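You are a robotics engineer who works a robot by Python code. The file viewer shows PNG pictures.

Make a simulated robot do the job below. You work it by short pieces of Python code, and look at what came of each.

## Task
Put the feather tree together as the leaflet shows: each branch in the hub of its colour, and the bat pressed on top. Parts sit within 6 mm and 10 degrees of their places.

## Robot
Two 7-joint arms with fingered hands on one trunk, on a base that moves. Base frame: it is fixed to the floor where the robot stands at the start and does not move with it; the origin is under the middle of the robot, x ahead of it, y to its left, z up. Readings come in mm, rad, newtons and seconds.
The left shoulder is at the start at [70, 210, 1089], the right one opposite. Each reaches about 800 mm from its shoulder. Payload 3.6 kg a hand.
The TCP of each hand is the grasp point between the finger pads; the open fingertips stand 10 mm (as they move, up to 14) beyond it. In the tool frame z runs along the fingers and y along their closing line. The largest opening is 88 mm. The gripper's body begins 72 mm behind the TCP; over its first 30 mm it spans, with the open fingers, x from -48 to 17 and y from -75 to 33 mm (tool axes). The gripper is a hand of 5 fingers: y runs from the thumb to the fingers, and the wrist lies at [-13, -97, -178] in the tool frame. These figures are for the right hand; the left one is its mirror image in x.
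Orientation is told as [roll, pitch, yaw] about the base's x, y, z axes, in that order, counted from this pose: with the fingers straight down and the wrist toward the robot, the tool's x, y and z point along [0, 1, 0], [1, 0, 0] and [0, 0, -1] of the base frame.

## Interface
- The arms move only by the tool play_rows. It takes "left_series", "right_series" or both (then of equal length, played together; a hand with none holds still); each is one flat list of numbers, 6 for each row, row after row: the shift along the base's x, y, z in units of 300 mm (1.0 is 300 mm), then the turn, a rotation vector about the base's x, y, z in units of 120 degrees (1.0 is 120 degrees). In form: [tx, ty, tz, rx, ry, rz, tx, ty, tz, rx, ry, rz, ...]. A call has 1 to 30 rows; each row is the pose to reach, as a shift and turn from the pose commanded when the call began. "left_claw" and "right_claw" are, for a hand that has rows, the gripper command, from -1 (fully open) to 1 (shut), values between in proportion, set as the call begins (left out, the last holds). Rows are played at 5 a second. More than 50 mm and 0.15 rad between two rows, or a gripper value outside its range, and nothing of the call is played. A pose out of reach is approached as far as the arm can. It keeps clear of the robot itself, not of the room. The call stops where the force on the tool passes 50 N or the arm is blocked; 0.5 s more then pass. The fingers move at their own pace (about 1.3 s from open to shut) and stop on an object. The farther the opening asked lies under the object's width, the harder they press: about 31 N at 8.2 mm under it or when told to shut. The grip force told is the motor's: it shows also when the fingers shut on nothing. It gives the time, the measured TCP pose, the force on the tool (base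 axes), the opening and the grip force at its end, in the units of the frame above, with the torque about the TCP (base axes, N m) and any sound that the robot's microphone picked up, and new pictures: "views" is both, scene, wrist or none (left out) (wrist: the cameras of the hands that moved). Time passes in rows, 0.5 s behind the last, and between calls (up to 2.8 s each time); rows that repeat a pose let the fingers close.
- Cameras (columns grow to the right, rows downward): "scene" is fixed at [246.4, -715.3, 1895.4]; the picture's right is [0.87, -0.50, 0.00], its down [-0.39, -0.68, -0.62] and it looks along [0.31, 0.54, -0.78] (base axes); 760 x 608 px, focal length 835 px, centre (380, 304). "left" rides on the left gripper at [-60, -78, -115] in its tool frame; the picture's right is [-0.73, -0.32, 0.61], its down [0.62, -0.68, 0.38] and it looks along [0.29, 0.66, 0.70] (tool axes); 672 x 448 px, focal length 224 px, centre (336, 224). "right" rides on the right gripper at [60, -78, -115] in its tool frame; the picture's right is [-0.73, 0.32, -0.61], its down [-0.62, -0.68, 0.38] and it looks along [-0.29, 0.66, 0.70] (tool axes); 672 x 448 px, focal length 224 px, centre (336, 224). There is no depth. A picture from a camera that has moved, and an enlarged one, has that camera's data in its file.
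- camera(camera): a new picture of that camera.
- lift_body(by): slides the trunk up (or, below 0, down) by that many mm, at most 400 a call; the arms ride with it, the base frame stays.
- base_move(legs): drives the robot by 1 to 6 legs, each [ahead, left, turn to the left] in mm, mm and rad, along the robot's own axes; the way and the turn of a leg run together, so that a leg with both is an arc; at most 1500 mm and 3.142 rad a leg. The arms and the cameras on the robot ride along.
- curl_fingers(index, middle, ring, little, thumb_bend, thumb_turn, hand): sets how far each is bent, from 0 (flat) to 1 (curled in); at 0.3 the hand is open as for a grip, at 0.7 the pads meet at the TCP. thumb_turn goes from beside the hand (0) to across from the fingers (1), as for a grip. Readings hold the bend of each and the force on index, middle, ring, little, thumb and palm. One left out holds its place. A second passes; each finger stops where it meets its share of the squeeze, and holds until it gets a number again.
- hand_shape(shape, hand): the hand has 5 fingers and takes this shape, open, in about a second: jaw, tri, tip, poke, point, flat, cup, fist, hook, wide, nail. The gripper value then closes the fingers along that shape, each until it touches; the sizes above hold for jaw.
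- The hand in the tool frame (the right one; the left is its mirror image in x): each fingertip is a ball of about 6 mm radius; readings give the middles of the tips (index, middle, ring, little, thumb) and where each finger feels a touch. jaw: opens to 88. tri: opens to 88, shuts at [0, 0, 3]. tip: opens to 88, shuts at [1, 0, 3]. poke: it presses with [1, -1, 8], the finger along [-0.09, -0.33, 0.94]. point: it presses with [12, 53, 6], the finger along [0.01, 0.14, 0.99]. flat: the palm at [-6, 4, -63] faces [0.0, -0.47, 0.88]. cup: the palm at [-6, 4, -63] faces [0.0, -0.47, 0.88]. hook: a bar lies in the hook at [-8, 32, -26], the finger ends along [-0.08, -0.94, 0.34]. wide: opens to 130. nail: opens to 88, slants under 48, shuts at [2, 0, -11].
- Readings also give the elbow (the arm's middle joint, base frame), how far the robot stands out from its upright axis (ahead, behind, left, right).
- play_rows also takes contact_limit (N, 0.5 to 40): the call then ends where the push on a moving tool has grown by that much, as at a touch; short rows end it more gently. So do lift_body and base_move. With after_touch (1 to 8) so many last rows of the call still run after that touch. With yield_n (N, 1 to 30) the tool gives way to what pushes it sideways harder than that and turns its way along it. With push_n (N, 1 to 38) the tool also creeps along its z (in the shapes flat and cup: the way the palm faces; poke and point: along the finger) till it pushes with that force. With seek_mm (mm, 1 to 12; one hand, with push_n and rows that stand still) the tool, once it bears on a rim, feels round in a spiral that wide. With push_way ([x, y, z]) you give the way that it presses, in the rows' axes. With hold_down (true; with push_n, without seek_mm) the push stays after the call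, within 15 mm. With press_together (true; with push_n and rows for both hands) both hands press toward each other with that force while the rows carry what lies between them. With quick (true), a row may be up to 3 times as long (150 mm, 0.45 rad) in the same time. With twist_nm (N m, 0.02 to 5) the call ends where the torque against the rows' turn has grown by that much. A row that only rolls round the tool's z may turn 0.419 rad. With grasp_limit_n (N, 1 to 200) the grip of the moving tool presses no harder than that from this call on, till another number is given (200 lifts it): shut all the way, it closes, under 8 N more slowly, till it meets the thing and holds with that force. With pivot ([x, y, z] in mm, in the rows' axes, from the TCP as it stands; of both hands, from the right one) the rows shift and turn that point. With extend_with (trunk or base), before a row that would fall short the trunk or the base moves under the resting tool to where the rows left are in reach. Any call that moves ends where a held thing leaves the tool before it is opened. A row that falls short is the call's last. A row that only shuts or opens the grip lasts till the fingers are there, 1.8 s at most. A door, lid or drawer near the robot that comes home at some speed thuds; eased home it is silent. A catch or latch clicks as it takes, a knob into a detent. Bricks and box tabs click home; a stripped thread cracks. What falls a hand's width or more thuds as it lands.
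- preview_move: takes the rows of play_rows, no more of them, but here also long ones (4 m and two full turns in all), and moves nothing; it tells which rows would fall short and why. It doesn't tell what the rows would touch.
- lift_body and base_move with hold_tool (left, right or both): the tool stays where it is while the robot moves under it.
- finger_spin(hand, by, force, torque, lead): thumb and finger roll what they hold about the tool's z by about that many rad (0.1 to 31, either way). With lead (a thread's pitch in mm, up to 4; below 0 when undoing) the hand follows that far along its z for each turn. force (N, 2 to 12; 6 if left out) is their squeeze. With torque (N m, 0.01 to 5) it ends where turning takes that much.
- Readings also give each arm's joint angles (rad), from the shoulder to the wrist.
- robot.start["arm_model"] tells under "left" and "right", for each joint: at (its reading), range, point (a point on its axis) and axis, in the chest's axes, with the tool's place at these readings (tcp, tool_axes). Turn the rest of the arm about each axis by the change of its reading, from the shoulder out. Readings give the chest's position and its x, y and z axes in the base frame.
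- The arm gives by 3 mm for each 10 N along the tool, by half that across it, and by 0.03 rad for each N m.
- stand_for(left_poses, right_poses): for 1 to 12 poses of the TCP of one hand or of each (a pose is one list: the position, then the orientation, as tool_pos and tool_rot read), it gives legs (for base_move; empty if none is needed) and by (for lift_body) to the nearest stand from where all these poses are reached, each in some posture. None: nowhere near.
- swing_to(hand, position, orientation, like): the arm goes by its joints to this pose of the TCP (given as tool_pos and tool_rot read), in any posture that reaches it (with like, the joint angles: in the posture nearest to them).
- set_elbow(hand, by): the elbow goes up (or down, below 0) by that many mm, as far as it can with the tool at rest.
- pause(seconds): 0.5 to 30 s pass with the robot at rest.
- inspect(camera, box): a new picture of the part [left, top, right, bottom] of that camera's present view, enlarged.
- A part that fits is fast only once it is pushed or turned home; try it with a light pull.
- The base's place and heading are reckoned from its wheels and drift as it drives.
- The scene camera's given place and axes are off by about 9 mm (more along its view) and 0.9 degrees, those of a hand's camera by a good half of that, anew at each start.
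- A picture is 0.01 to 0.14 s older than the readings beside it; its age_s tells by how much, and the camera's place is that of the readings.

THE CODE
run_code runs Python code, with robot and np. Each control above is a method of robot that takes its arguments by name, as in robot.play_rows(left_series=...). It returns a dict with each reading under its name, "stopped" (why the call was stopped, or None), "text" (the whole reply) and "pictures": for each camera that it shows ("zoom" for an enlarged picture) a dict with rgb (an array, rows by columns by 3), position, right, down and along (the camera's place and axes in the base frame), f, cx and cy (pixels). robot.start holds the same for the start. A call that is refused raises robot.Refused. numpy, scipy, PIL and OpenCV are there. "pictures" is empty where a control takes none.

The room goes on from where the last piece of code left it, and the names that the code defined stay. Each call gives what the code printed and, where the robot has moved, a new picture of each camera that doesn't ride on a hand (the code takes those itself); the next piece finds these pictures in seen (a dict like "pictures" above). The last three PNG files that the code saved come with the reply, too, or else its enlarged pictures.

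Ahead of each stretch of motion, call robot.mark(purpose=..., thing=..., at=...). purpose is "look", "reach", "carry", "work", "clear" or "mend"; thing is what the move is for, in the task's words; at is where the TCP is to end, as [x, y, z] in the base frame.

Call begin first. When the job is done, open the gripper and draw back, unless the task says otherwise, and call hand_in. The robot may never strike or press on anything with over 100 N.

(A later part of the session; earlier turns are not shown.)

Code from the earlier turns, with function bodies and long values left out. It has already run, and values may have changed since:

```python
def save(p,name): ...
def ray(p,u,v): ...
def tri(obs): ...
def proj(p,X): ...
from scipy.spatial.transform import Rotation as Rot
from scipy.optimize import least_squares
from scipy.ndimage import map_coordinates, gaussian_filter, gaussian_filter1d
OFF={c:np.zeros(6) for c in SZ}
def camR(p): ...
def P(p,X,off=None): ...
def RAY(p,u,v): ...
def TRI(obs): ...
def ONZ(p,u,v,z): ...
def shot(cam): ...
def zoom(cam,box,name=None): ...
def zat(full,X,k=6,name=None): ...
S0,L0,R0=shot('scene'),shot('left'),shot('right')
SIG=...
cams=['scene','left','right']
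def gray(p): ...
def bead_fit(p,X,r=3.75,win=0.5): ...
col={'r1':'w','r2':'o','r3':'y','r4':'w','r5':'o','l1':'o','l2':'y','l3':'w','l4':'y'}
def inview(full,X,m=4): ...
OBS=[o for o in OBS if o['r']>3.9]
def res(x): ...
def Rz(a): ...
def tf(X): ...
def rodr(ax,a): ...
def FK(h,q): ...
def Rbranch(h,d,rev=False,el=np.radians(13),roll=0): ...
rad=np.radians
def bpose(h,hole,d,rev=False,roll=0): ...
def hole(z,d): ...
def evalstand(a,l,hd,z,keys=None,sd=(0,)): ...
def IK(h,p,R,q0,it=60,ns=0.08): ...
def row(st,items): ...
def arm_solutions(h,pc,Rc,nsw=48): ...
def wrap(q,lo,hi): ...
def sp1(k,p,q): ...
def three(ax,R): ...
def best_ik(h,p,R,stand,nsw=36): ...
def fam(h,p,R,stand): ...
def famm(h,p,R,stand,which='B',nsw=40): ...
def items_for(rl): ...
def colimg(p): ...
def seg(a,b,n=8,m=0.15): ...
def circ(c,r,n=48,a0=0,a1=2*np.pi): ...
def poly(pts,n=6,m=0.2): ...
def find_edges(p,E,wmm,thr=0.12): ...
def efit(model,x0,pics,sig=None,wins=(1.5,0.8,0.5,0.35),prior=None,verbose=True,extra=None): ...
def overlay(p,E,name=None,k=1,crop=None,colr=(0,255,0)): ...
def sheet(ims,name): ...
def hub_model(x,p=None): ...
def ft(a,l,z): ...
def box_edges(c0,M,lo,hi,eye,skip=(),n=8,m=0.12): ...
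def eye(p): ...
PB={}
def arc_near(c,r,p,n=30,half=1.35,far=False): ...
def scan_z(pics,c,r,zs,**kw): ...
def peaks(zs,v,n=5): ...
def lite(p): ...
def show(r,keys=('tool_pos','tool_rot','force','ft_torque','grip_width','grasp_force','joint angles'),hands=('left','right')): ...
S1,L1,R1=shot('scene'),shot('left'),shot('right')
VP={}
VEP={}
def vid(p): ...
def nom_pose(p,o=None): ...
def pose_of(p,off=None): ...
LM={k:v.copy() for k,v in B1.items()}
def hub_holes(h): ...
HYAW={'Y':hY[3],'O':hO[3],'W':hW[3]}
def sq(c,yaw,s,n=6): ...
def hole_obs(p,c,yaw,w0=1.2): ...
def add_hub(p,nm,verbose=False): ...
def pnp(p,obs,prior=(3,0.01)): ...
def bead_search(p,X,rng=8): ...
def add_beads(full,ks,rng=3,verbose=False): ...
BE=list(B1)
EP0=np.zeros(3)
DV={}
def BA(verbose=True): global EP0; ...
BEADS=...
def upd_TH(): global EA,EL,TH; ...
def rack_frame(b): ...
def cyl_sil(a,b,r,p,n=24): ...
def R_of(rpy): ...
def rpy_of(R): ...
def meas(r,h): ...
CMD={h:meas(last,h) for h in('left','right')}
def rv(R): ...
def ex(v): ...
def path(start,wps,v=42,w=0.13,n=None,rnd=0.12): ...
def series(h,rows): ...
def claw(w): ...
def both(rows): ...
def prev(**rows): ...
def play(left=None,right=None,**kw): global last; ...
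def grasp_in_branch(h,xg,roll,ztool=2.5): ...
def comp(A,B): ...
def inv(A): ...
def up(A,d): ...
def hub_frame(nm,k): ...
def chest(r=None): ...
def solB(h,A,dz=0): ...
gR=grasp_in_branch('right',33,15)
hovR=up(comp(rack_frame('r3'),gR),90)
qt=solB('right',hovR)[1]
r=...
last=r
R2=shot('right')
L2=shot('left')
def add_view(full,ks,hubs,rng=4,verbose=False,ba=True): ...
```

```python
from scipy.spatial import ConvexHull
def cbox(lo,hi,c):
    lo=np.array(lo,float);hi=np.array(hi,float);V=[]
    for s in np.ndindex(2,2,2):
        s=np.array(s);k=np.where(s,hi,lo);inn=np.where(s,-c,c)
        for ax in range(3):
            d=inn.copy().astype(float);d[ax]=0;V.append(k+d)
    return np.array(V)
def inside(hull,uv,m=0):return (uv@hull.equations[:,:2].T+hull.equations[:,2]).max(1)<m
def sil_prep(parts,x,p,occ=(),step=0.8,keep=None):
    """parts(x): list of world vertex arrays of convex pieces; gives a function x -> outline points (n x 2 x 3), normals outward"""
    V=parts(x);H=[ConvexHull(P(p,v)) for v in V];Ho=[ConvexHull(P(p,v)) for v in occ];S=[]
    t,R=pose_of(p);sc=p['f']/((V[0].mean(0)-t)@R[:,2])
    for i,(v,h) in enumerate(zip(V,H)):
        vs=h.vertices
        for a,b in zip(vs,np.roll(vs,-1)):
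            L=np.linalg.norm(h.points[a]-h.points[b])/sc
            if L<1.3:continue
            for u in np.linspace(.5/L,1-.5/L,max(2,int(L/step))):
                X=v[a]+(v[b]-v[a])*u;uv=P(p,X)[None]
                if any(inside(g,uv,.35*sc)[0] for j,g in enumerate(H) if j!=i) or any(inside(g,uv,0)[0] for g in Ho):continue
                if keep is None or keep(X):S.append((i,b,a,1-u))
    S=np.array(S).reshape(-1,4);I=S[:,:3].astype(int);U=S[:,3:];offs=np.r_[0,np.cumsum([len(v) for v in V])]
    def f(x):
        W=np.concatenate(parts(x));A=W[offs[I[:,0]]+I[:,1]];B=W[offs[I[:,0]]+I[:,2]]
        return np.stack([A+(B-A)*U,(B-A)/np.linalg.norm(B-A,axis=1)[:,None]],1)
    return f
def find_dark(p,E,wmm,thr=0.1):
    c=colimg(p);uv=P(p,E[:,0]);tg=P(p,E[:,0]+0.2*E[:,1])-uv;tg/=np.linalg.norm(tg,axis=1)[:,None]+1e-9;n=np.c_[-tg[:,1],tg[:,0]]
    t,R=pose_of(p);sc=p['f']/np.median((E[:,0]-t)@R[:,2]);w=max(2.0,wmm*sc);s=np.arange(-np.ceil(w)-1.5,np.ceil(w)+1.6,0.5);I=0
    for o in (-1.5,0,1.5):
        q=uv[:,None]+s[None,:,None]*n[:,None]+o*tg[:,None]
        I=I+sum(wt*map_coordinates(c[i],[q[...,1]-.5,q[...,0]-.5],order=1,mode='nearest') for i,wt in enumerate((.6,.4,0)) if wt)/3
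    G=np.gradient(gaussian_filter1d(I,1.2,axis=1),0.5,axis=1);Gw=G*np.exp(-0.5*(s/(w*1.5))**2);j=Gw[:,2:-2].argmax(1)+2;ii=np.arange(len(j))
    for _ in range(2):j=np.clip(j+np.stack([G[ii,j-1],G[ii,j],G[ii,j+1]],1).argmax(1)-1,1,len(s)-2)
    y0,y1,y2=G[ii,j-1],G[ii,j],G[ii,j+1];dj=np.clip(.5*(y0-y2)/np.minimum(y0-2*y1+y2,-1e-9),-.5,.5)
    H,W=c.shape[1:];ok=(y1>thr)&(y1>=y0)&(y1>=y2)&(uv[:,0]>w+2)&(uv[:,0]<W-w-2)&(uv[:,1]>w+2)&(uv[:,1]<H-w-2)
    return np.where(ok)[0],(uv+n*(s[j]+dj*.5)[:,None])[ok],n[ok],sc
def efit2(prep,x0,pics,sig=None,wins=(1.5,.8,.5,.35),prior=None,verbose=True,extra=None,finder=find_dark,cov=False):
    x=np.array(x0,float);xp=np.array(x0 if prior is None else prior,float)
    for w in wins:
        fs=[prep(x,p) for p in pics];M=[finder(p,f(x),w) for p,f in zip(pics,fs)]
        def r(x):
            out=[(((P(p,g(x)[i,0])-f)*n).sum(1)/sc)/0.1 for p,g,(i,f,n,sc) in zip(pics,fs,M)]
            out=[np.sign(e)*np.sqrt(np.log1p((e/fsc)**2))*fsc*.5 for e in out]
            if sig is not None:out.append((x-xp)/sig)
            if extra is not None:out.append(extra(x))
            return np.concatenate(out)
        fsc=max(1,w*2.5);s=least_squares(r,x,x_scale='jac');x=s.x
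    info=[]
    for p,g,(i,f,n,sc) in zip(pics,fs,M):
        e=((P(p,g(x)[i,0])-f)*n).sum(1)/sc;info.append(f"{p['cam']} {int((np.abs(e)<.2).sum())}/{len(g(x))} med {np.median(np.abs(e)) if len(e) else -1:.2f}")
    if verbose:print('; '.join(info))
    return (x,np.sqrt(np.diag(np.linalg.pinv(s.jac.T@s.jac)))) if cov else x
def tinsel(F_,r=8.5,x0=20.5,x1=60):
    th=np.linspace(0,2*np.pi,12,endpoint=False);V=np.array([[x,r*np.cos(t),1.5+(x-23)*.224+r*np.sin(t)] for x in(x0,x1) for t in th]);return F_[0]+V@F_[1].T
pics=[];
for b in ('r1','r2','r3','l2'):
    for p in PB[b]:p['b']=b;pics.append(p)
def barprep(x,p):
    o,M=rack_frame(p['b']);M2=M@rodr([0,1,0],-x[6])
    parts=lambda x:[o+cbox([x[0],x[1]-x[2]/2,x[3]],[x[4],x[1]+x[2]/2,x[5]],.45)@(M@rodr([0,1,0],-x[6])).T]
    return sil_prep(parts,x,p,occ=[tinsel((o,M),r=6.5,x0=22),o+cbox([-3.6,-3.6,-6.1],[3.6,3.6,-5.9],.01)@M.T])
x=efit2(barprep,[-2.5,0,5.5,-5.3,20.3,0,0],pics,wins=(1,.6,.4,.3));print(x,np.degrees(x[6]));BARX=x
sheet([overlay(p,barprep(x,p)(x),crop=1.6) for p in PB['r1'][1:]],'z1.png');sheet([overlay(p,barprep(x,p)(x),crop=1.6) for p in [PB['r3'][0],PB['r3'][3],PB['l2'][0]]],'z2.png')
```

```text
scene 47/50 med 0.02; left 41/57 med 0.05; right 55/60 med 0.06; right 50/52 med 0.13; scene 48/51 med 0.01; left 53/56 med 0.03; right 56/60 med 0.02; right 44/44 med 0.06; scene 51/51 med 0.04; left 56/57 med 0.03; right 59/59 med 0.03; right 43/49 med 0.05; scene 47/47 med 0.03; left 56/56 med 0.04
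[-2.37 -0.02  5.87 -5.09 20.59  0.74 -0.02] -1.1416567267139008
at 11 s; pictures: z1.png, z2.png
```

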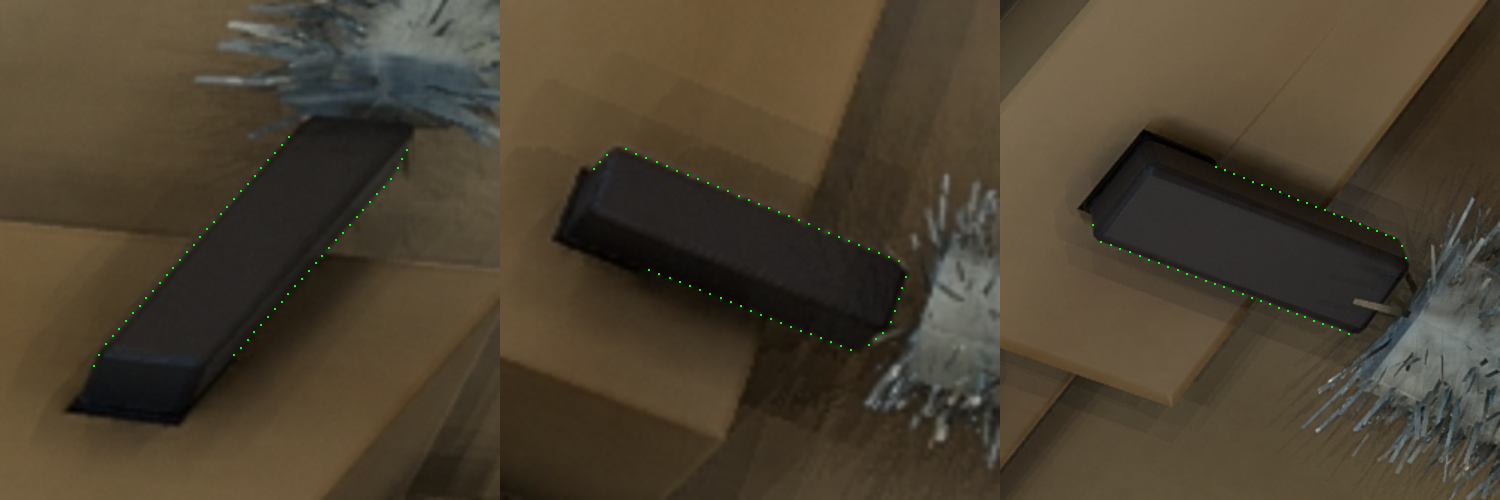

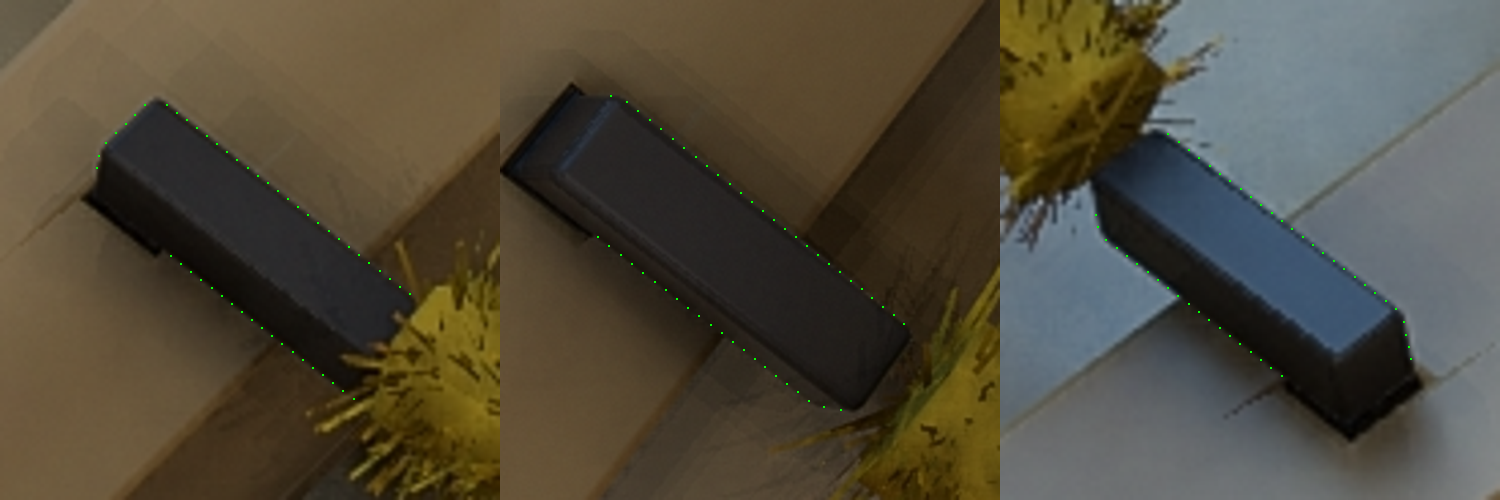

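```python
SAG=rodr([0,1,0],rad(1.14));OT=(SAG@np.array([0.55,0,-5.09]),SAG)   # true branch frame in the old one
BEADT={c:(np.array(v)-OT[0])@OT[1] for c,v in BEADS.items()};print(BEADT)
def rackT(b):return comp(rack_frame(b),OT)
def ball_sil(c,r,p,n=40):
    e=eye(p)-c;D=np.linalg.norm(e);e/=D;a=np.cross(e,[0.3,0.2,1]);a/=np.linalg.norm(a);b=np.cross(e,a);t=np.linspace(0,2*np.pi,n,endpoint=False)[:,None]
    return c+r*(r/D*e+np.sqrt(1-(r/D)**2)*(np.cos(t)*a+np.sin(t)*b))
CT={'right':(np.array([60,-78,-115.]),None),'left':(np.array([-60,-78,-115.]),None)}
for h,p,rr in(('right',R2,last),('left',L2,last)):
    T=meas(rr,h);CT[h]=comp(inv(T),(np.array(p['position']),camR(p)));print(h,CT[h])
def cam_in_tool(h):o=OFF[h];return comp(CT[h],(o[:3],ex(o[3:])))
def tool_of(p):return comp(pose_of(p),inv(cam_in_tool(p['cam'])))
for h,full,nm in(('right',R2,'z1.png'),('left',L2,'z2.png')):
    T=tool_of(full);tips=T[0]+np.array(last[h+'_fingertips'])@T[1].T;ims=[]
    for i in (0,4):
        p=zat(full,tips[i]);ims.append(overlay(p,np.r_[ball_sil(tips[i],6,p),ball_sil(tips[1],6,p,20) if i==0 else tips[i][None]],crop=2.2))
    sheet(ims,nm)
```

```text
{'w': array([[58.54,  0.  , 16.02]]), 'o': array([[ 84.97,   0.  ,  22.39],
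       [ 68.46, -19.3 ,  20.27],
       [ 68.46,  19.3 ,  20.27]]), 'y': array([[109.41,   0.  ,  28.48],
       [ 85.98, -19.3 ,  24.67],
       [ 85.98,  19.3 ,  24.67]])}
right (array([  61.28,  -75.89, -113.97]), array([[-0.73, -0.62, -0.29],
       [ 0.32, -0.68,  0.66],
       [-0.61,  0.38,  0.7 ]]))
left (array([ -60.39,  -77.53, -112.61]), array([[-0.73,  0.62,  0.29],
       [-0.32, -0.68,  0.66],
       [ 0.61,  0.38,  0.7 ]]))
at 11 s; pictures: z1.png, z2.png
```

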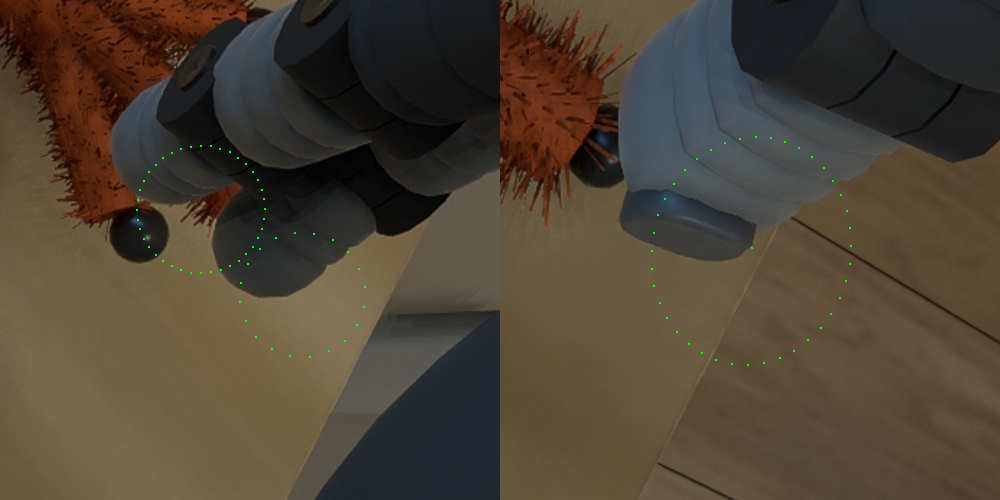

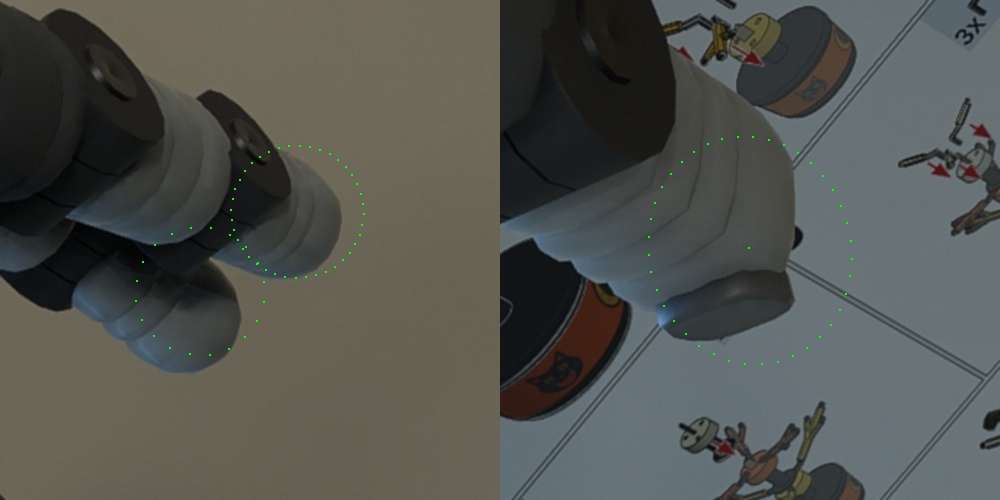

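```python
r=robot.camera(camera='right');print(r.keys());print(r['text']);print(lite(r['pictures']['right']))
r=robot.preview_move(right_series=[0,0,0,0,0,0]);print(r['text'],r.keys())
for p,pos,rot in [(R0,[496.5,-277.3,1042.8],[0,.001,.001]),(R1,[727.9,-326.9,1232.6],[0,.001,.001]),(R2,[718,-223.1,879.3],[-.227,.254,.226]),(L0,[520.2,147.6,1093.6],[.001,.002,0]),(L1,[750.9,97.6,1283.5],[.003,.002,0]),(L2,[751.6,98.1,1284.8],[.001,.002,0])]:
    c=comp(inv((np.array(pos),R_of(rot))),(np.array(p['position']),camR(p)));print(p['cam'],p['position'],c[0],np.degrees(rv(c[1])),DV.get(vid(p)))
```

```text
dict_keys(['stopped', 'text', 'taken', 'pictures'])
taken
{'position': array([ 651.1, -150.9,  992.5]), 'right': array([ 0.62, -0.44,  0.65]), 'down': array([-0.54, -0.84, -0.06]), 'along': array([ 0.57, -0.32, -0.76]), 'f': 223.6, 'cx': 336.0, 'cy': 224.0, 'age_s': 0.044}
every row is in reach
right fingertips at the last pose, as now bent (base frame): [[762.0, -206.0, 864.0], [766.0, -219.0, 866.0], [727.0, -230.0, 929.0], [729.0, -238.0, 936.0], [671.0, -233.0, 891.0]] dict_keys(['stopped', 'text', 'every row is in reach', 'right fingertips at the last pose, as now bent (base frame)', 'pictures'])
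right [ 418.3 -217.  1154.4] [  60.38  -78.25 -111.52] [-39.27  45.62 136.19] [-0.18  0.55  1.14 -0.61 -0.37 -0.09]
right [ 651.2 -267.6 1347.2] [  59.38  -76.76 -114.52] [-39.31  45.5  136.19] [-0.33  0.27 -0.14  0.81  0.25 -0.08]
right [ 651.1 -150.9  992.5] [  61.28  -75.89 -113.97] [-39.22  45.63 136.1 ] [ 0.5  -0.79 -0.91 -0.05  0.19  0.09]
left [ 440.4   87.  1207.1] [ -60.49  -80.03 -113.4 ] [ -39.46  -45.79 -136.11] [ 0.2  -0.58 -0.11 -1.39  0.93  0.32]
left [ 673.1   35.7 1398.6] [ -61.55  -78.03 -115.13] [ -39.12  -45.7  -136.31] [-0.27  0.57  0.05  1.34 -0.74 -0.32]
left [ 674.3   37.6 1397.5] [ -60.39  -77.53 -112.61] [ -39.31  -45.65 -136.19] None
at 11 s; pictures: scene
```

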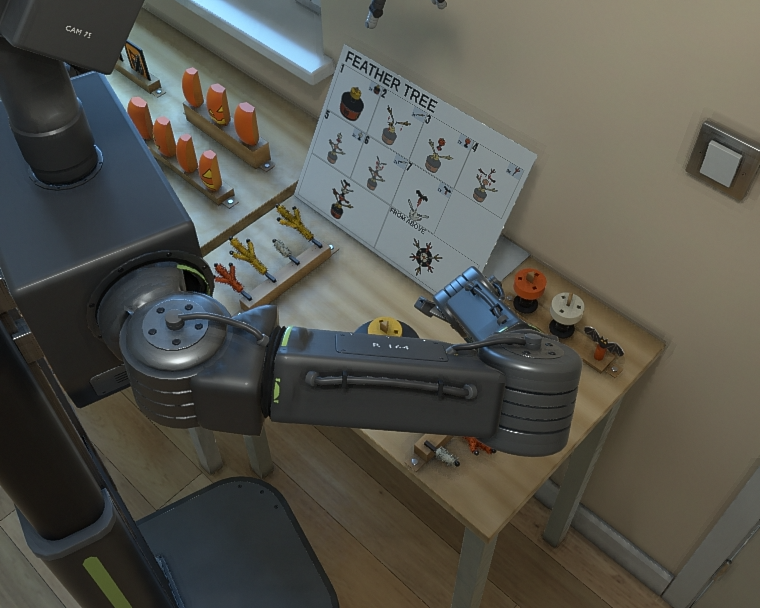

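```python
RC=Rot.from_rotvec(np.radians([-39.28,45.64,136.18])).as_matrix();Mx=np.diag([-1.,1,1])
CT={'right':(np.array([60,-78,-115.]),RC),'left':(np.array([-60,-78,-115.]),Mx@RC@Mx)}
print(CT['left'][1])
TIPS={h:np.array(last[h+'_fingertips']) for h in CT};TIPOBS=[]
for h,full,nm in(('right',R2,'z1.png'),('left',L2,'z2.png')):
    q={**lite(full),'pose':CT[h]};ims=[]
    for i in (0,1,4):
        p=zat(q,TIPS[h][i]);p['pose']=CT[h];c0=TIPS[h][i]
        e=(CT[h][0]-c0);e/=np.linalg.norm(e);d=np.array([0,0.1 if i<4 else -.1,1.]);d-=e*(e@d);d/=np.linalg.norm(d);s_=np.cross(e,d)
        def m(x,p=None):
            t=np.linspace(-1.45,1.45,30)[:,None];c=c0+x[0]*d+x[1]*s_
            return np.stack([c+x[2]*(np.cos(t)*d+np.sin(t)*s_),-np.sin(t)*d+np.cos(t)*s_],1)
        x=efit(m,[-.5,0,5.6],[p],wins=(2.2,1.2,.6,.4));print(h,i,x,((x[0]*d+x[1]*s_)@CT[h][1]))
        TIPOBS.append((h,i,c0,lite(p),P(p,c0+x[0]*d+x[1]*s_),x[2]))
        ims.append(overlay(p,np.r_[ball_sil(c0,6,p,16),m(x)[:,0]],crop=1.7))
    sheet(ims,nm)
```

```text
[[-0.73  0.62  0.29]
 [-0.32 -0.68  0.66]
 [ 0.61  0.38  0.7 ]]
right 26/30 med 0.05
right 0 [-1.   -1.39  5.44] [ 0.17 -1.7  -0.09]
right 30/30 med 0.05
right 1 [-0.56 -0.95  5.52] [ 0.09 -1.1  -0.01]
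right 20/30 med 0.08
right 4 [-2.97 -2.95  7.48] [ 2.34 -2.9   1.91]
left 20/30 med 0.03
left 0 [-4.38 -0.53  4.51] [-4.06 -1.71 -0.28]
left 0/30 med -1.00
left 1 [6.36 0.9  4.  ] [6.07 2.01 0.62]
left 8/30 med 0.09
left 4 [-4.31 -0.42  8.95] [-4.28 -0.08  0.68]
at 11 s; pictures: z1.png, z2.png
```

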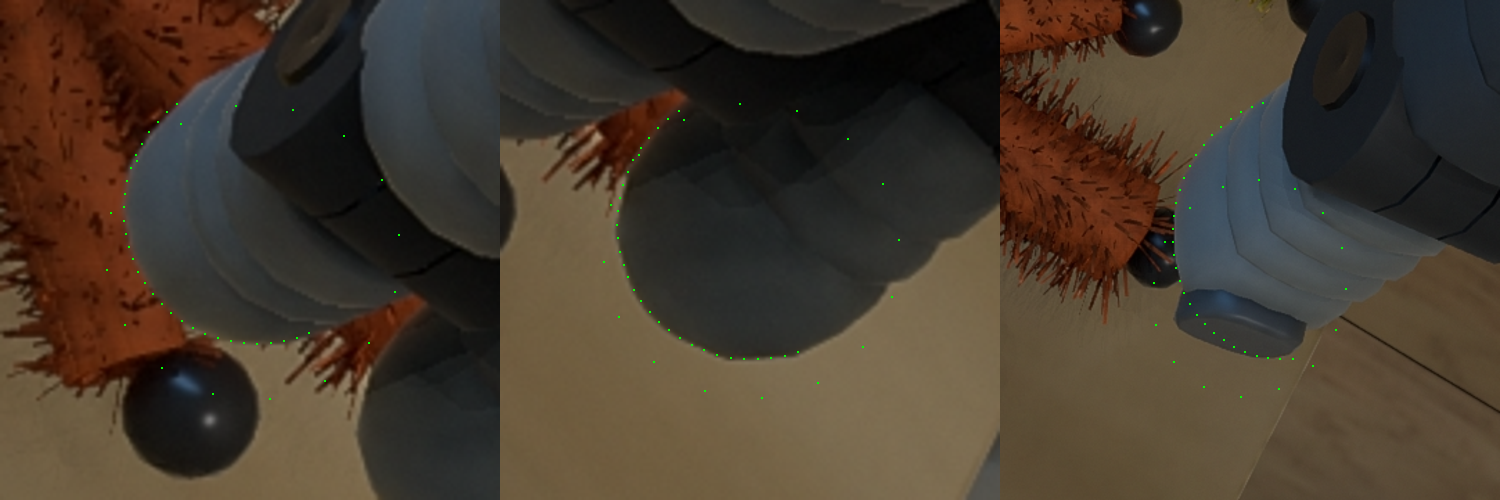

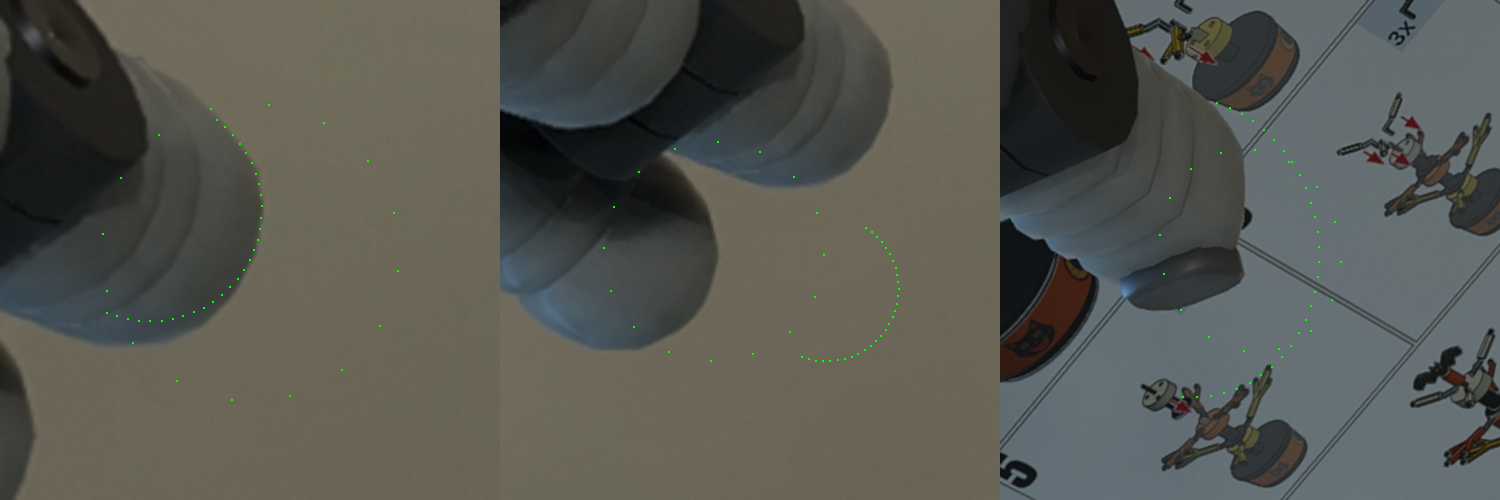

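```python
TIPOBS=[t for t in TIPOBS if t[0]=='right' and t[1]<4]
h='left';q={**lite(L2),'pose':CT[h]};ims=[]
for i in (0,1):
    p=zat(q,TIPS[h][i]);p['pose']=CT[h];c0=TIPS[h][i]
    e=(CT[h][0]-c0);e/=np.linalg.norm(e);d=np.array([0,0.1,1.]);d-=e*(e@d);d/=np.linalg.norm(d);s_=np.cross(e,d)
    def m(x,p=None):
        t=np.linspace(-1.45,1.45,30)[:,None];c=c0+x[0]*d+x[1]*s_
        return np.stack([c+x[2]*(np.cos(t)*d+np.sin(t)*s_),-np.sin(t)*d+np.cos(t)*s_],1)
    g=CT[h][1]@[-5.2,-1,0];x=efit(m,[g@d,g@s_,5.5],[p],wins=(1.5,1.,.6,.4));print(h,i,x,((x[0]*d+x[1]*s_)@CT[h][1]))
    TIPOBS.append((h,i,c0,lite(p),P(p,c0+x[0]*d+x[1]*s_),x[2]));ims.append(overlay(p,m(x)[:,0],crop=1.9))
sheet(ims,'z1.png')
VN={}
def note_view(p,T):
    c=comp(T,CT[p['cam']]);R=camR(p);VN[vid(p)]=((c[0]+np.array(p['position']))/2,ex(rv(c[1]@R.T)/2)@R)
for p,pos,rot in [(R0,[496.5,-277.3,1042.8],[0,.001,.001]),(R1,[727.9,-326.9,1232.6],[0,.001,.001]),(R2,[718,-223.1,879.3],[-.227,.254,.226]),(L0,[520.2,147.6,1093.6],[.001,.002,0]),(L1,[750.9,97.6,1283.5],[.003,.002,0])]:note_view(p,(np.array(pos),R_of(rot)))
def nom_pose(p,o=None):
    o=OFF[p['cam']] if o is None else o
    t,R=VN.get(vid(p)) or (np.array(p['position'],float),camR(p));return t+R@o[:3],R@ex(o[3:])
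def shot(cam):
    p=robot.camera(camera=cam)['pictures'][cam];p['cam']=cam
    if cam!='scene' and vid(p) not in VN:note_view(p,meas(last,cam))
    return p
SV=np.array([.6,.6,.6,.001,.001,.001])
def BA(verbose=True):
    global EP0
    vs={}
    for o in OBS:vs.setdefault(vid(o['p']),o['p'])
    vk=list(vs);vi={k:i for i,k in enumerate(vk)};lk=sorted({o['k'] for o in OBS},key=str);li={k:i for i,k in enumerate(lk)}
    nv,nl=len(vk),len(lk);NP=[nom_pose(vs[k],np.zeros(6)) for k in vk]
    T=np.array([a[0] for a in NP]);Rn=np.array([a[1] for a in NP]);ci=np.array([cams.index(k[0]) for k in vk])
    e0=np.array([VEP.get(k,1)==0 and k[0]!='scene' for k in vk]);sv=np.array([SV*(1e-3 if k[0]=='scene' else 1) for k in vk])
    ov=np.array([vi[vid(o['p'])] for o in OBS]);ol=np.array([li[o['k']] for o in OBS])
    f=np.array([o['p']['f'] for o in OBS]);uv=np.array([(o['uv']-[o['p']['cx'],o['p']['cy']]) for o in OBS])
    grp=[[li[k] for k in lk if k[0] in col and col[k[0]]==c and k[1] in j] for c in 'woy' for j in ([0],[1,2])]
    grp+=[[li[k] for k in lk if k[0] in('O','W')],[li[k] for k in lk if k[0]=='Y']];grp=[g for g in grp if len(g)>1]
    Xp=np.array([LM[k] for k in lk])
    def poses(x):
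        o=x[:18].reshape(3,6)[ci];ep=x[18:21];dv=x[21:21+6*nv].reshape(nv,6)*sv
        t=T+np.einsum('nij,nj->ni',Rn,o[:,:3])+dv[:,:3];R=Rot.from_rotvec(dv[:,3:]).as_matrix()@Rn@Rot.from_rotvec(o[:,3:]).as_matrix()
        M=Rz(ep[2]);t[e0]=t[e0]@M.T+[ep[0],ep[1],0];R[e0]=M@R[e0];return t,R
    def tipres(x):
        out=[]
        for h,i,c0,p,u,_ in TIPOBS:
            o=x[6*cams.index(h):][:6];t,R=comp(CT[h],(o[:3],ex(o[3:])));d=(c0-t)@R;out.append((d[:2]/d[2]-(u-[p['cx'],p['cy']])/p['f'])*d[2]/.8)
        return np.concatenate(out)
    def r(x):
        t,R=poses(x);X=x[21+6*nv:].reshape(nl,3);d=np.einsum('ni,nij->nj',X[ol]-t[ov],R[ov])
        sg=np.hypot(.15,.04*f/d[:,2]);e=(f[:,None]*d[:,:2]/d[:,2:]-uv)/sg[:,None]
        e=np.sign(e)*np.sqrt(2*4*(np.sqrt(1+e*e/4)-1))
        return np.concatenate([e.ravel(),tipres(x),x[:18]/np.concatenate([SIG[c] for c in cams]),x[18:21]/[4,4,.006],x[21:21+6*nv],(X-Xp).ravel()/30]+[(X[g,2]-X[g,2].mean())/.12 for g in grp])
    x0=np.r_[np.concatenate([OFF[c] for c in cams]),EP0,np.concatenate([DV.get(k,np.zeros(6)) for k in vk]),Xp.ravel()]
    s=least_squares(r,x0,x_scale='jac',max_nfev=30);x=s.x
    for i,c in enumerate(cams):OFF[c]=x[6*i:6*i+6].copy()
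    EP0=x[18:21].copy();t,R=poses(x)
    for i,k in enumerate(vk):DV[k]=x[21+6*i:27+6*i].copy();VP[k]=(t[i],R[i])
    X=x[21+6*nv:].reshape(nl,3);sh=(X-Xp).mean(0)
    for k in LM:LM[k]=X[li[k]].copy() if k in li else LM[k]+sh
    for nm in {k[0] for k in LM if k[1]=='c'}:
        Hh=np.array([LM[nm,k] for k in range(3)]);LM[nm,'c']=Hh.mean(0);dd=Hh-Hh.mean(0)
        HYAW[nm]=HYAW[nm]+np.angle(np.sum((dd[:,0]+1j*dd[:,1])*np.exp(-1j*(HYAW[nm]+np.arange(3)*2*np.pi/3))))
    upd_TH()
    if verbose:
        sdv=np.sqrt(np.diag(np.linalg.inv(s.jac.T@s.jac)))
        for i,c in enumerate(cams):print(c,OFF[c][:3],np.degrees(OFF[c][3:]),'+-',sdv[6*i:6*i+3],np.degrees(sdv[6*i+3:6*i+6]))
        print('ep0',EP0[:2],np.degrees(EP0[2]),'rms',np.std(s.fun[:2*len(OBS)]).round(2),'n',len(OBS),'view rms',np.std([DV[k] for k in vk if k[0]!='scene']).round(2),'landmark shift',sh,'+-',sdv[-3:],'tips',tipres(x)*.8)
BA();print(tool_of(R2)[0]-hovR[0],np.degrees(rv(tool_of(R2)[1]@hovR[1].T)))
for b in ('r3','l2'):print(rackT(b)[0])
print(LM['Y','c'])
```

```text
left 30/30 med 0.04
left 0 [-5.12 -1.09  5.35] [-4.98 -1.59 -0.32]
left 30/30 med 0.04
left 1 [-4.79 -2.3   5.43] [-5.29 -0.06 -0.53]
scene [4.22 2.22 5.26] [-0.19 -0.23  0.21] +- [1.95 0.99 1.73] [0.03 0.07 0.09]
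left [ 5.    0.39 -4.47] [-0.12  0.19  0.01] +- [0.58 0.53 1.45] [0.08 0.07 0.09]
right [-0.2   0.98 -3.93] [-0.04 -0.16  0.16] +- [0.52 0.54 1.53] [0.08 0.05 0.09]
ep0 [ 1.41 -0.67] 0.08080111687341604 rms 0.41 n 112 view rms 0.36 landmark shift [-2.77 -3.75  3.49] +- [1.37 0.63 1.59] tips [ 0.33  0.78  0.24 -0.05 -0.25  1.09  0.3  -0.68]
[ 0.7   0.01 -1.94] [ 0.09 -0.01  0.03]
[ 705.32 -192.68  782.45]
[548.72 179.53 782.46]
[632.17 -57.85 861.27]
at 11 s; pictures: z1.png
```

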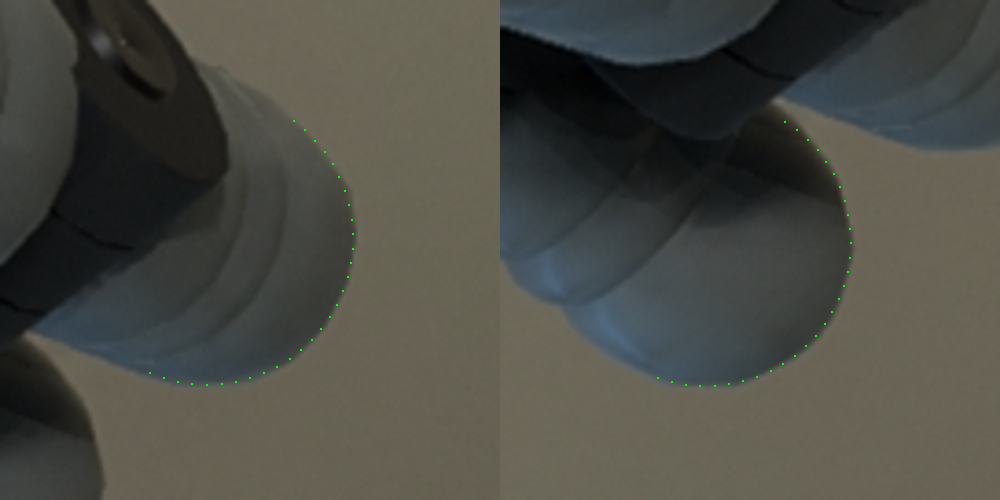

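```python
GA=comp(rack_frame('r3'),gR);print(GA[0])
robot.mark(purpose='reach',thing='yellow branch',at=[float(x) for x in GA[0]])
rows=path(CMD['right'],[up(GA,25),GA],v=16);print(len(rows))
r=play(right=rows,right_claw=claw(30));print(r['right_fingertips'],r['right_finger forces'])
R3=shot('right');save(R3,'z1.png')
o,M=rack_frame('r3');zat(R3,o+M@[25,0,0],k=3,name='z2.png');
```

```text
[ 714.96 -223.22  793.47]
7
right rows 7 miss [-1.56  0.52  1.33] [ 0.12 -0.29  0.03] F [-2.9, -0.7, 4.3] T [0.05, -0.19, -0.03] w 29.5 0.1 q [1.299, 0.552, -2.173, 1.593, 0.654, -0.885, 1.299]
t 13.2 stopped None chest z 1276.4 ["right joints allow a turn about the tool's z of: [1.396, -0.524]"]
[[7.4, 21.0, 3.1], [-7.6, 19.7, 2.9], [-20.4, -6.4, -46.9], [-29.8, -5.6, -51.2], [0.1, -21.4, 2.6]] [0.0, 4.6, 0.1, 0.0, 0.1, 0.1]
at 13 s; pictures: scene, z1.png, z2.png
```

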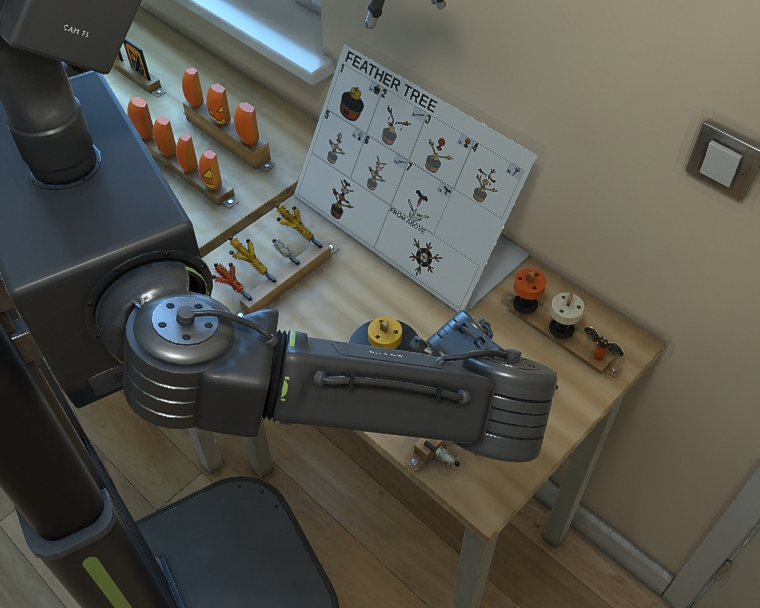

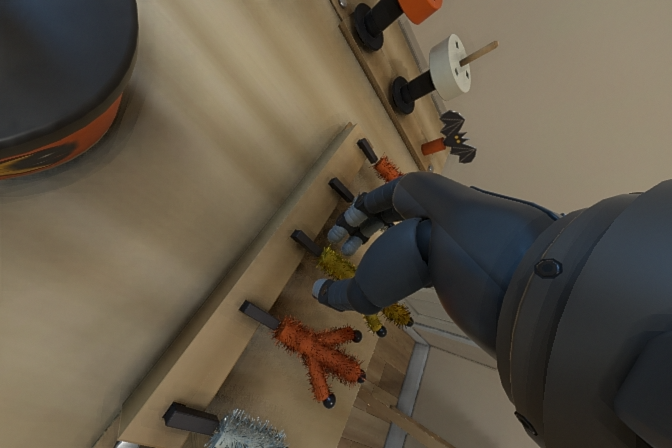

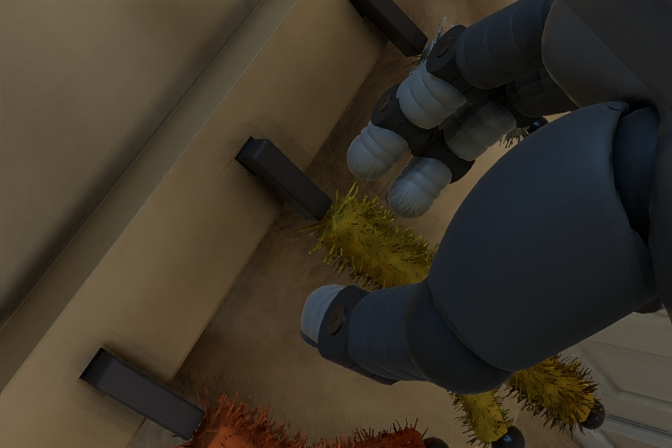

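```python
print([ (k,v) for k,v in last.items() if k.startswith('right') and 'touch' in k])
add_view(R3,[('r2',0),('r2',1),('r2',2),('r3',0),('r3',1)],'W',rng=3,verbose=True)
T=tool_of(R3);print('tool',T[0],'cmd',CMD['right'][0]);B=comp(inv(rack_frame('r3')),T);print('in branch',B[0],gR[0],np.degrees(rv(B[1]@gR[1].T)))
ims=[]
for b in('r2','r3','r4'):
    o,M=rack_frame(b);p=zat(R3,o+M@[12,0,-2]);p['b']=b;ims.append(overlay(p,barprep(BARX,p)(BARX),crop=1.8))
sheet(ims,'z1.png')
```

```text
[('right_touch', [None, [-6.8, 42.9, -16.0], None, None, None])]
('r2', 0) 0.25 (array([6.38, 0.68]), np.float64(3.88), np.float64(0.68))
('r2', 1) 0.3 (array([4.21, 0.5 ]), np.float64(4.04), np.float64(0.79))
('r2', 2) 0.32 (array([ 4.25, -0.95]), np.float64(4.06), np.float64(0.86))
('r3', 0) 0.24 (array([ 2.93, -3.32]), np.float64(4.11), np.float64(0.68))
('r3', 1) 0.29 (array([ 4.87, -1.72]), np.float64(4.04), np.float64(0.82))
pnp 5 (array([ 0.15,  0.02, -0.97, -0.  ,  0.  ,  0.  ]), np.float64(0.588508156334882))
W 3
scene [3.73 1.85 6.35] [-0.19 -0.22  0.22] +- [1.91 0.95 1.52] [0.03 0.07 0.09]
left [ 5.01  0.44 -4.86] [-0.1   0.19  0.02] +- [0.58 0.53 1.39] [0.08 0.07 0.09]
right [-0.31  0.98 -4.41] [-0.07 -0.15  0.18] +- [0.5  0.53 1.48] [0.08 0.05 0.08]
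ep0 [ 1.69 -0.68] 0.09300953622762466 rms 0.48 n 120 view rms 0.39 landmark shift [-0.38  0.05  0.93] +- [1.29 0.59 1.4 ] tips [ 0.37  0.73  0.26 -0.13 -0.26  1.09  0.31 -0.69]
tool [ 714.22 -222.52  793.19] cmd [ 714.96 -223.22  793.47]
in branch [32.11  0.44  4.76] [32.47  0.65  5.92] [ 0.32 -0.02 -0.02]
at 13 s; pictures: z1.png
```

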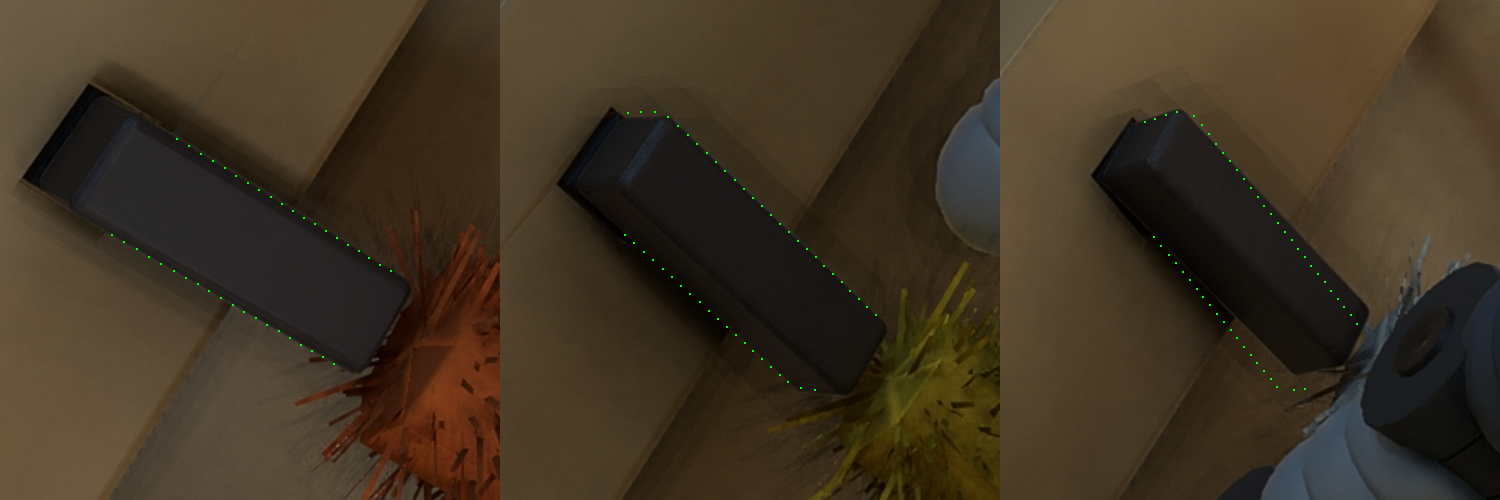

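```python
OBS=[o for o in OBS if not(vid(o['p'])==vid(R3) and o['k']==('r2',0))]
A=up(CMD['right'],1.5)
r=play(right=[A]*3,right_claw=1.0);print(r['right_fingertips'],r['right_finger forces'],r['right_touch'])
R4=shot('right')
o,M=rack_frame('r3');zat(R4,o+M@[35,0,0],k=2.5,name='z2.png');
```

```text
right rows 3 miss [ 0.54  1.42 -0.67] [0.04 0.05 0.03] F [0.9, 0.2, 0.4] T [-0.03, -0.01, 0.01] w 9.2 26.6 q [1.302, 0.553, -2.173, 1.595, 0.663, -0.887, 1.292]
t 14.4 stopped None chest z 1276.4 ["right joints allow a turn about the tool's z of: [1.396, -0.524]"]
[[7.2, 7.9, 4.4], [-8.1, 9.5, 3.9], [-20.4, -6.4, -46.9], [-29.8, -5.6, -51.2], [0.0, -15.8, 3.0]] [1.5, 1.1, 0.0, 0.0, 2.4, 0.0] [[7.5, 3.5, 2.8], [-7.8, 3.9, 2.2], None, None, [-0.3, -9.8, 2.1]]
at 14 s; pictures: scene, z2.png
```

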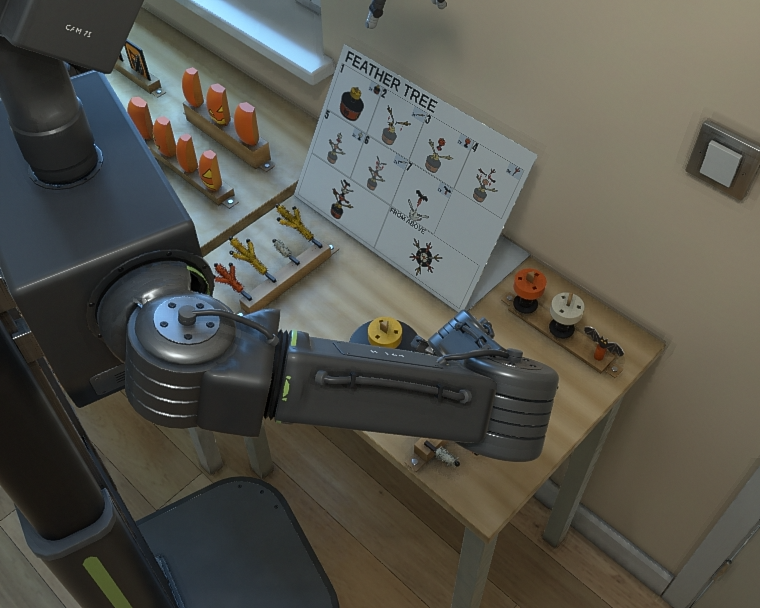

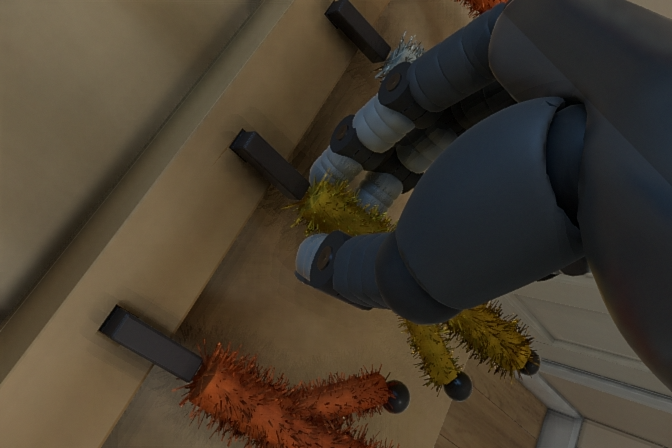

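```python
PEG=dict(L=15.,w=5.87,c=.45,ct=.45)
def branch_parts(F_,peg=True):
    w=5.87/2;V=[cbox([-w,-w,0],[20.03,w,5.85],.45)]
    if peg:
        w=PEG['w']/2;v=cbox([-w,-w,-PEG['L']],[w,w,3],PEG['c']);lowest=v[:,2]<-PEG['L']+1e-6;nxt=(v[:,2]<-1)&~lowest
        v[lowest,:2]=np.sign(v[lowest,:2])*(w-PEG['ct']);v[nxt,2]=-PEG['L']+PEG.get('ch',PEG['ct']);V.append(v)
    return [F_[0]+v@F_[1].T for v in V]
def tinselT(F_,r=7.5,x0=20.5):return tinsel(comp(F_,inv(OT)),r,x0)
def dpose(F_,x):return F_[0]+F_[1]@x[:3],F_[1]@ex(x[3:6])
def bead_obs(full,F_,c,idx,rng=4,verbose=True):
    out=[]
    for i in idx:
        X=F_[0]+F_[1]@BEADT[c][i]
        if not inview(full,X,8):continue
        p=zat(full,X);Xs,sc=bead_search(p,X,rng);f=bead_fit(p,Xs,4.0,0.3) if sc>.1 else None
        if verbose:print('bead',full['cam'],i,round(sc,2),None if f is None else (f[0]-P(p,X),round(f[1],2),round(f[2],2)))
        if f and f[2]>.5 and abs(f[1]-4.02)<.25:out.append((p,i,f[0]))
    return out
def fit_branch(F0,c,pics,beads,peg=True,occ=(),sig=(1,1,1,.05,.05,.05),wins=(1.5,.9,.5,.35),extra=None,x0=None,name=None,keep=None):
    def prep(x,p):
        F_=dpose(F0,x);return sil_prep(lambda x:branch_parts(dpose(F0,x),peg),x,p,occ=[tinselT(F_)]+list(occ),step=.5,keep=keep)
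    def ext(x):
        F_=dpose(F0,x);o=[np.zeros(0)]
        for p,i,uv in beads:
            X=F_[0]+F_[1]@BEADT[c][i];o.append((P(p,X)-uv)*np.linalg.norm(X-eye(p))/p['f']/.12)
        if extra:o.append(extra(F_))
        return np.concatenate(o)
    x0=np.zeros(6) if x0 is None else x0
    x,sd_=efit2(prep,x0,pics,sig=np.array(sig),wins=wins,extra=ext,prior=np.zeros(6),cov=True)
    print('d',x[:3],np.degrees(x[3:]),'+-',sd_[:3],np.degrees(sd_[3:]),'extra',ext(x))
    if name:sheet([overlay(p,prep(x,p)(x),crop=1.6) for p in pics],name)
    return dpose(F0,x)
def slab(F_,h=3.7):return F_[0]+cbox([-h,-h,-1.1],[h,h,-.9],.01)@F_[1].T
obs=add_beads(R4,[('r2',1),('r2',2)],3,True)
def add_bar(full,b):
    """a neighbour's stem as a landmark for this view"""
    o,M=rack_frame(b);p=zat(full,o+M@[9,0,-2]);F0=rackT(b)
    prep=lambda x,p:sil_prep(lambda x:branch_parts(dpose(F0,np.r_[x,0,0,0]),False),x,p,occ=[tinselT(F0,6.5,22),slab(F0)],step=.5)
    x=efit2(prep,np.zeros(3),[p],sig=np.array([2,2,.5]),wins=(1.5,.8,.4));X=F0[0]+F0[1]@[9,0,3]
    return (p,X,P(p,X+F0[1]@x))
obs+=[add_bar(R4,'r2')];print(pnp(R4,obs,(.7,.001)))
F0=rackT('r3');bo=bead_obs(R4,F0,'y',[0,1],8);p=zat(R4,F0[0]+F0[1]@[9,0,0])
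Fb=fit_branch(F0,'y',[p],bo,peg=False,occ=[slab(F0)],sig=(.3,.3,.5,.03,.03,.08),name='z1.png')
T=tool_of(R4);G=comp(inv(T),Fb);print('tool',T[0]-CMD['right'][0]);
def axis_in_tool(G):
    a=comp(G,inv(OT));return [a[0]+a[1]@[x,0,9.75+(x-59.3)*.224] for x in(26,33,40)]
print(axis_in_tool(G))
```

```text
('r2', 1) 0.31 (array([  4.42, -10.12]), np.float64(4.02), np.float64(0.81))
('r2', 2) 0.34 (array([ 3.33, -9.23]), np.float64(4.04), np.float64(0.85))
right 71/76 med 0.02
(array([-0.87, -0.25, -0.03, -0.  ,  0.  ,  0.  ]), np.float64(0.11002100358211919))
bead right 0 0.22 (array([2.26, 2.33]), np.float64(4.01), np.float64(0.62))
bead right 1 0.3 (array([ 2.6, -0.8]), np.float64(4.02), np.float64(0.82))
right 51/69 med 0.04
d [ 0.3  -0.06 -0.36] [-0.08 -0.35  0.01] +- [0.2  0.13 0.33] [0.47 0.19 0.17] extra [ 0.39 -1.66 -0.71  2.08]
tool [ 0.05  0.56 -1.31]
[array([ 6.75, -0.71,  1.97]), array([-0.42, -0.72,  1.92]), array([-7.6 , -0.73,  1.88])]
at 14 s; pictures: z1.png
```

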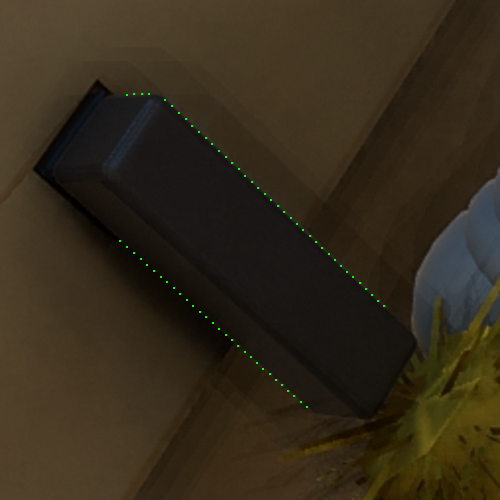

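```python
TOUCH=[]
def felt_axis(r,h,rad_=6.6):
    tips=np.array(r[h+'_fingertips']);tc=r[h+'_touch'];c=[]
    for i in (0,1,4):
        if tc[i] is None:continue
        d=np.array(tc[i])-tips[i];d[0]=0;d/=np.linalg.norm(d);c.append((np.array(tc[i])+d*rad_,2 if i==4 else 1))
    return np.average([a for a,w in c],axis=0,weights=[w for a,w in c])
print(felt_axis(last,'right'))
robot.mark(purpose='carry',thing='yellow branch',at=[float(x) for x in comp(hub_frame('Y',0),gR)[0]])
A=CMD['right']
r=play(right=[up(A,d) for d in (2,6,11,16,21,26)],contact_limit=8);print(r['right_fingertips'],r['right_finger forces'],r['right_touch'],felt_axis(r,'right'))
R5=shot('right');T=tool_of(R5);F0=comp(T,G)
zat(R5,F0[0]+F0[1]@[6,0,-4],name='z1.png');L3=shot('left');zat(L3,F0[0],name='z2.png');
```

```text
[-0.22 -2.92  0.77]
right rows 6 miss [ -2.96  -0.38 -27.57] [0.04 0.05 0.03] F [-1.9, -1.0, -0.1] T [0.01, 0.01, 0.02] w 4.3 30.8 q [1.295, 0.557, -2.169, 1.597, 0.656, -0.888, 1.292]
t 15.6 stopped stopped in row 3 (right hand): the force on the tool changed by as much as was asked; the commanded pose now lies on the row's line, as far along as the tool got chest z 1277.3 ["right joints allow a turn about the tool's z of: [1.396, -0.524]", "stopped in row 3 (right hand): the force on the tool changed by as much as was asked; the commanded pose now lies on the row's line, as far along as the tool got"]
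[[7.1, 4.8, 2.2], [-7.5, 4.2, 1.8], [-21.3, -5.3, -54.0], [-31.4, -4.9, -59.4], [-0.2, -6.0, -0.5]] [10.1, 8.0, 0.0, 0.1, 22.5, 0.0] [[6.9, 3.5, -1.2], [-6.9, 1.5, -1.4], None, None, [0.7, -3.9, -1.8]] [ 0.35  0.45 -6.09]
at 16 s; pictures: scene, z1.png, z2.png
```

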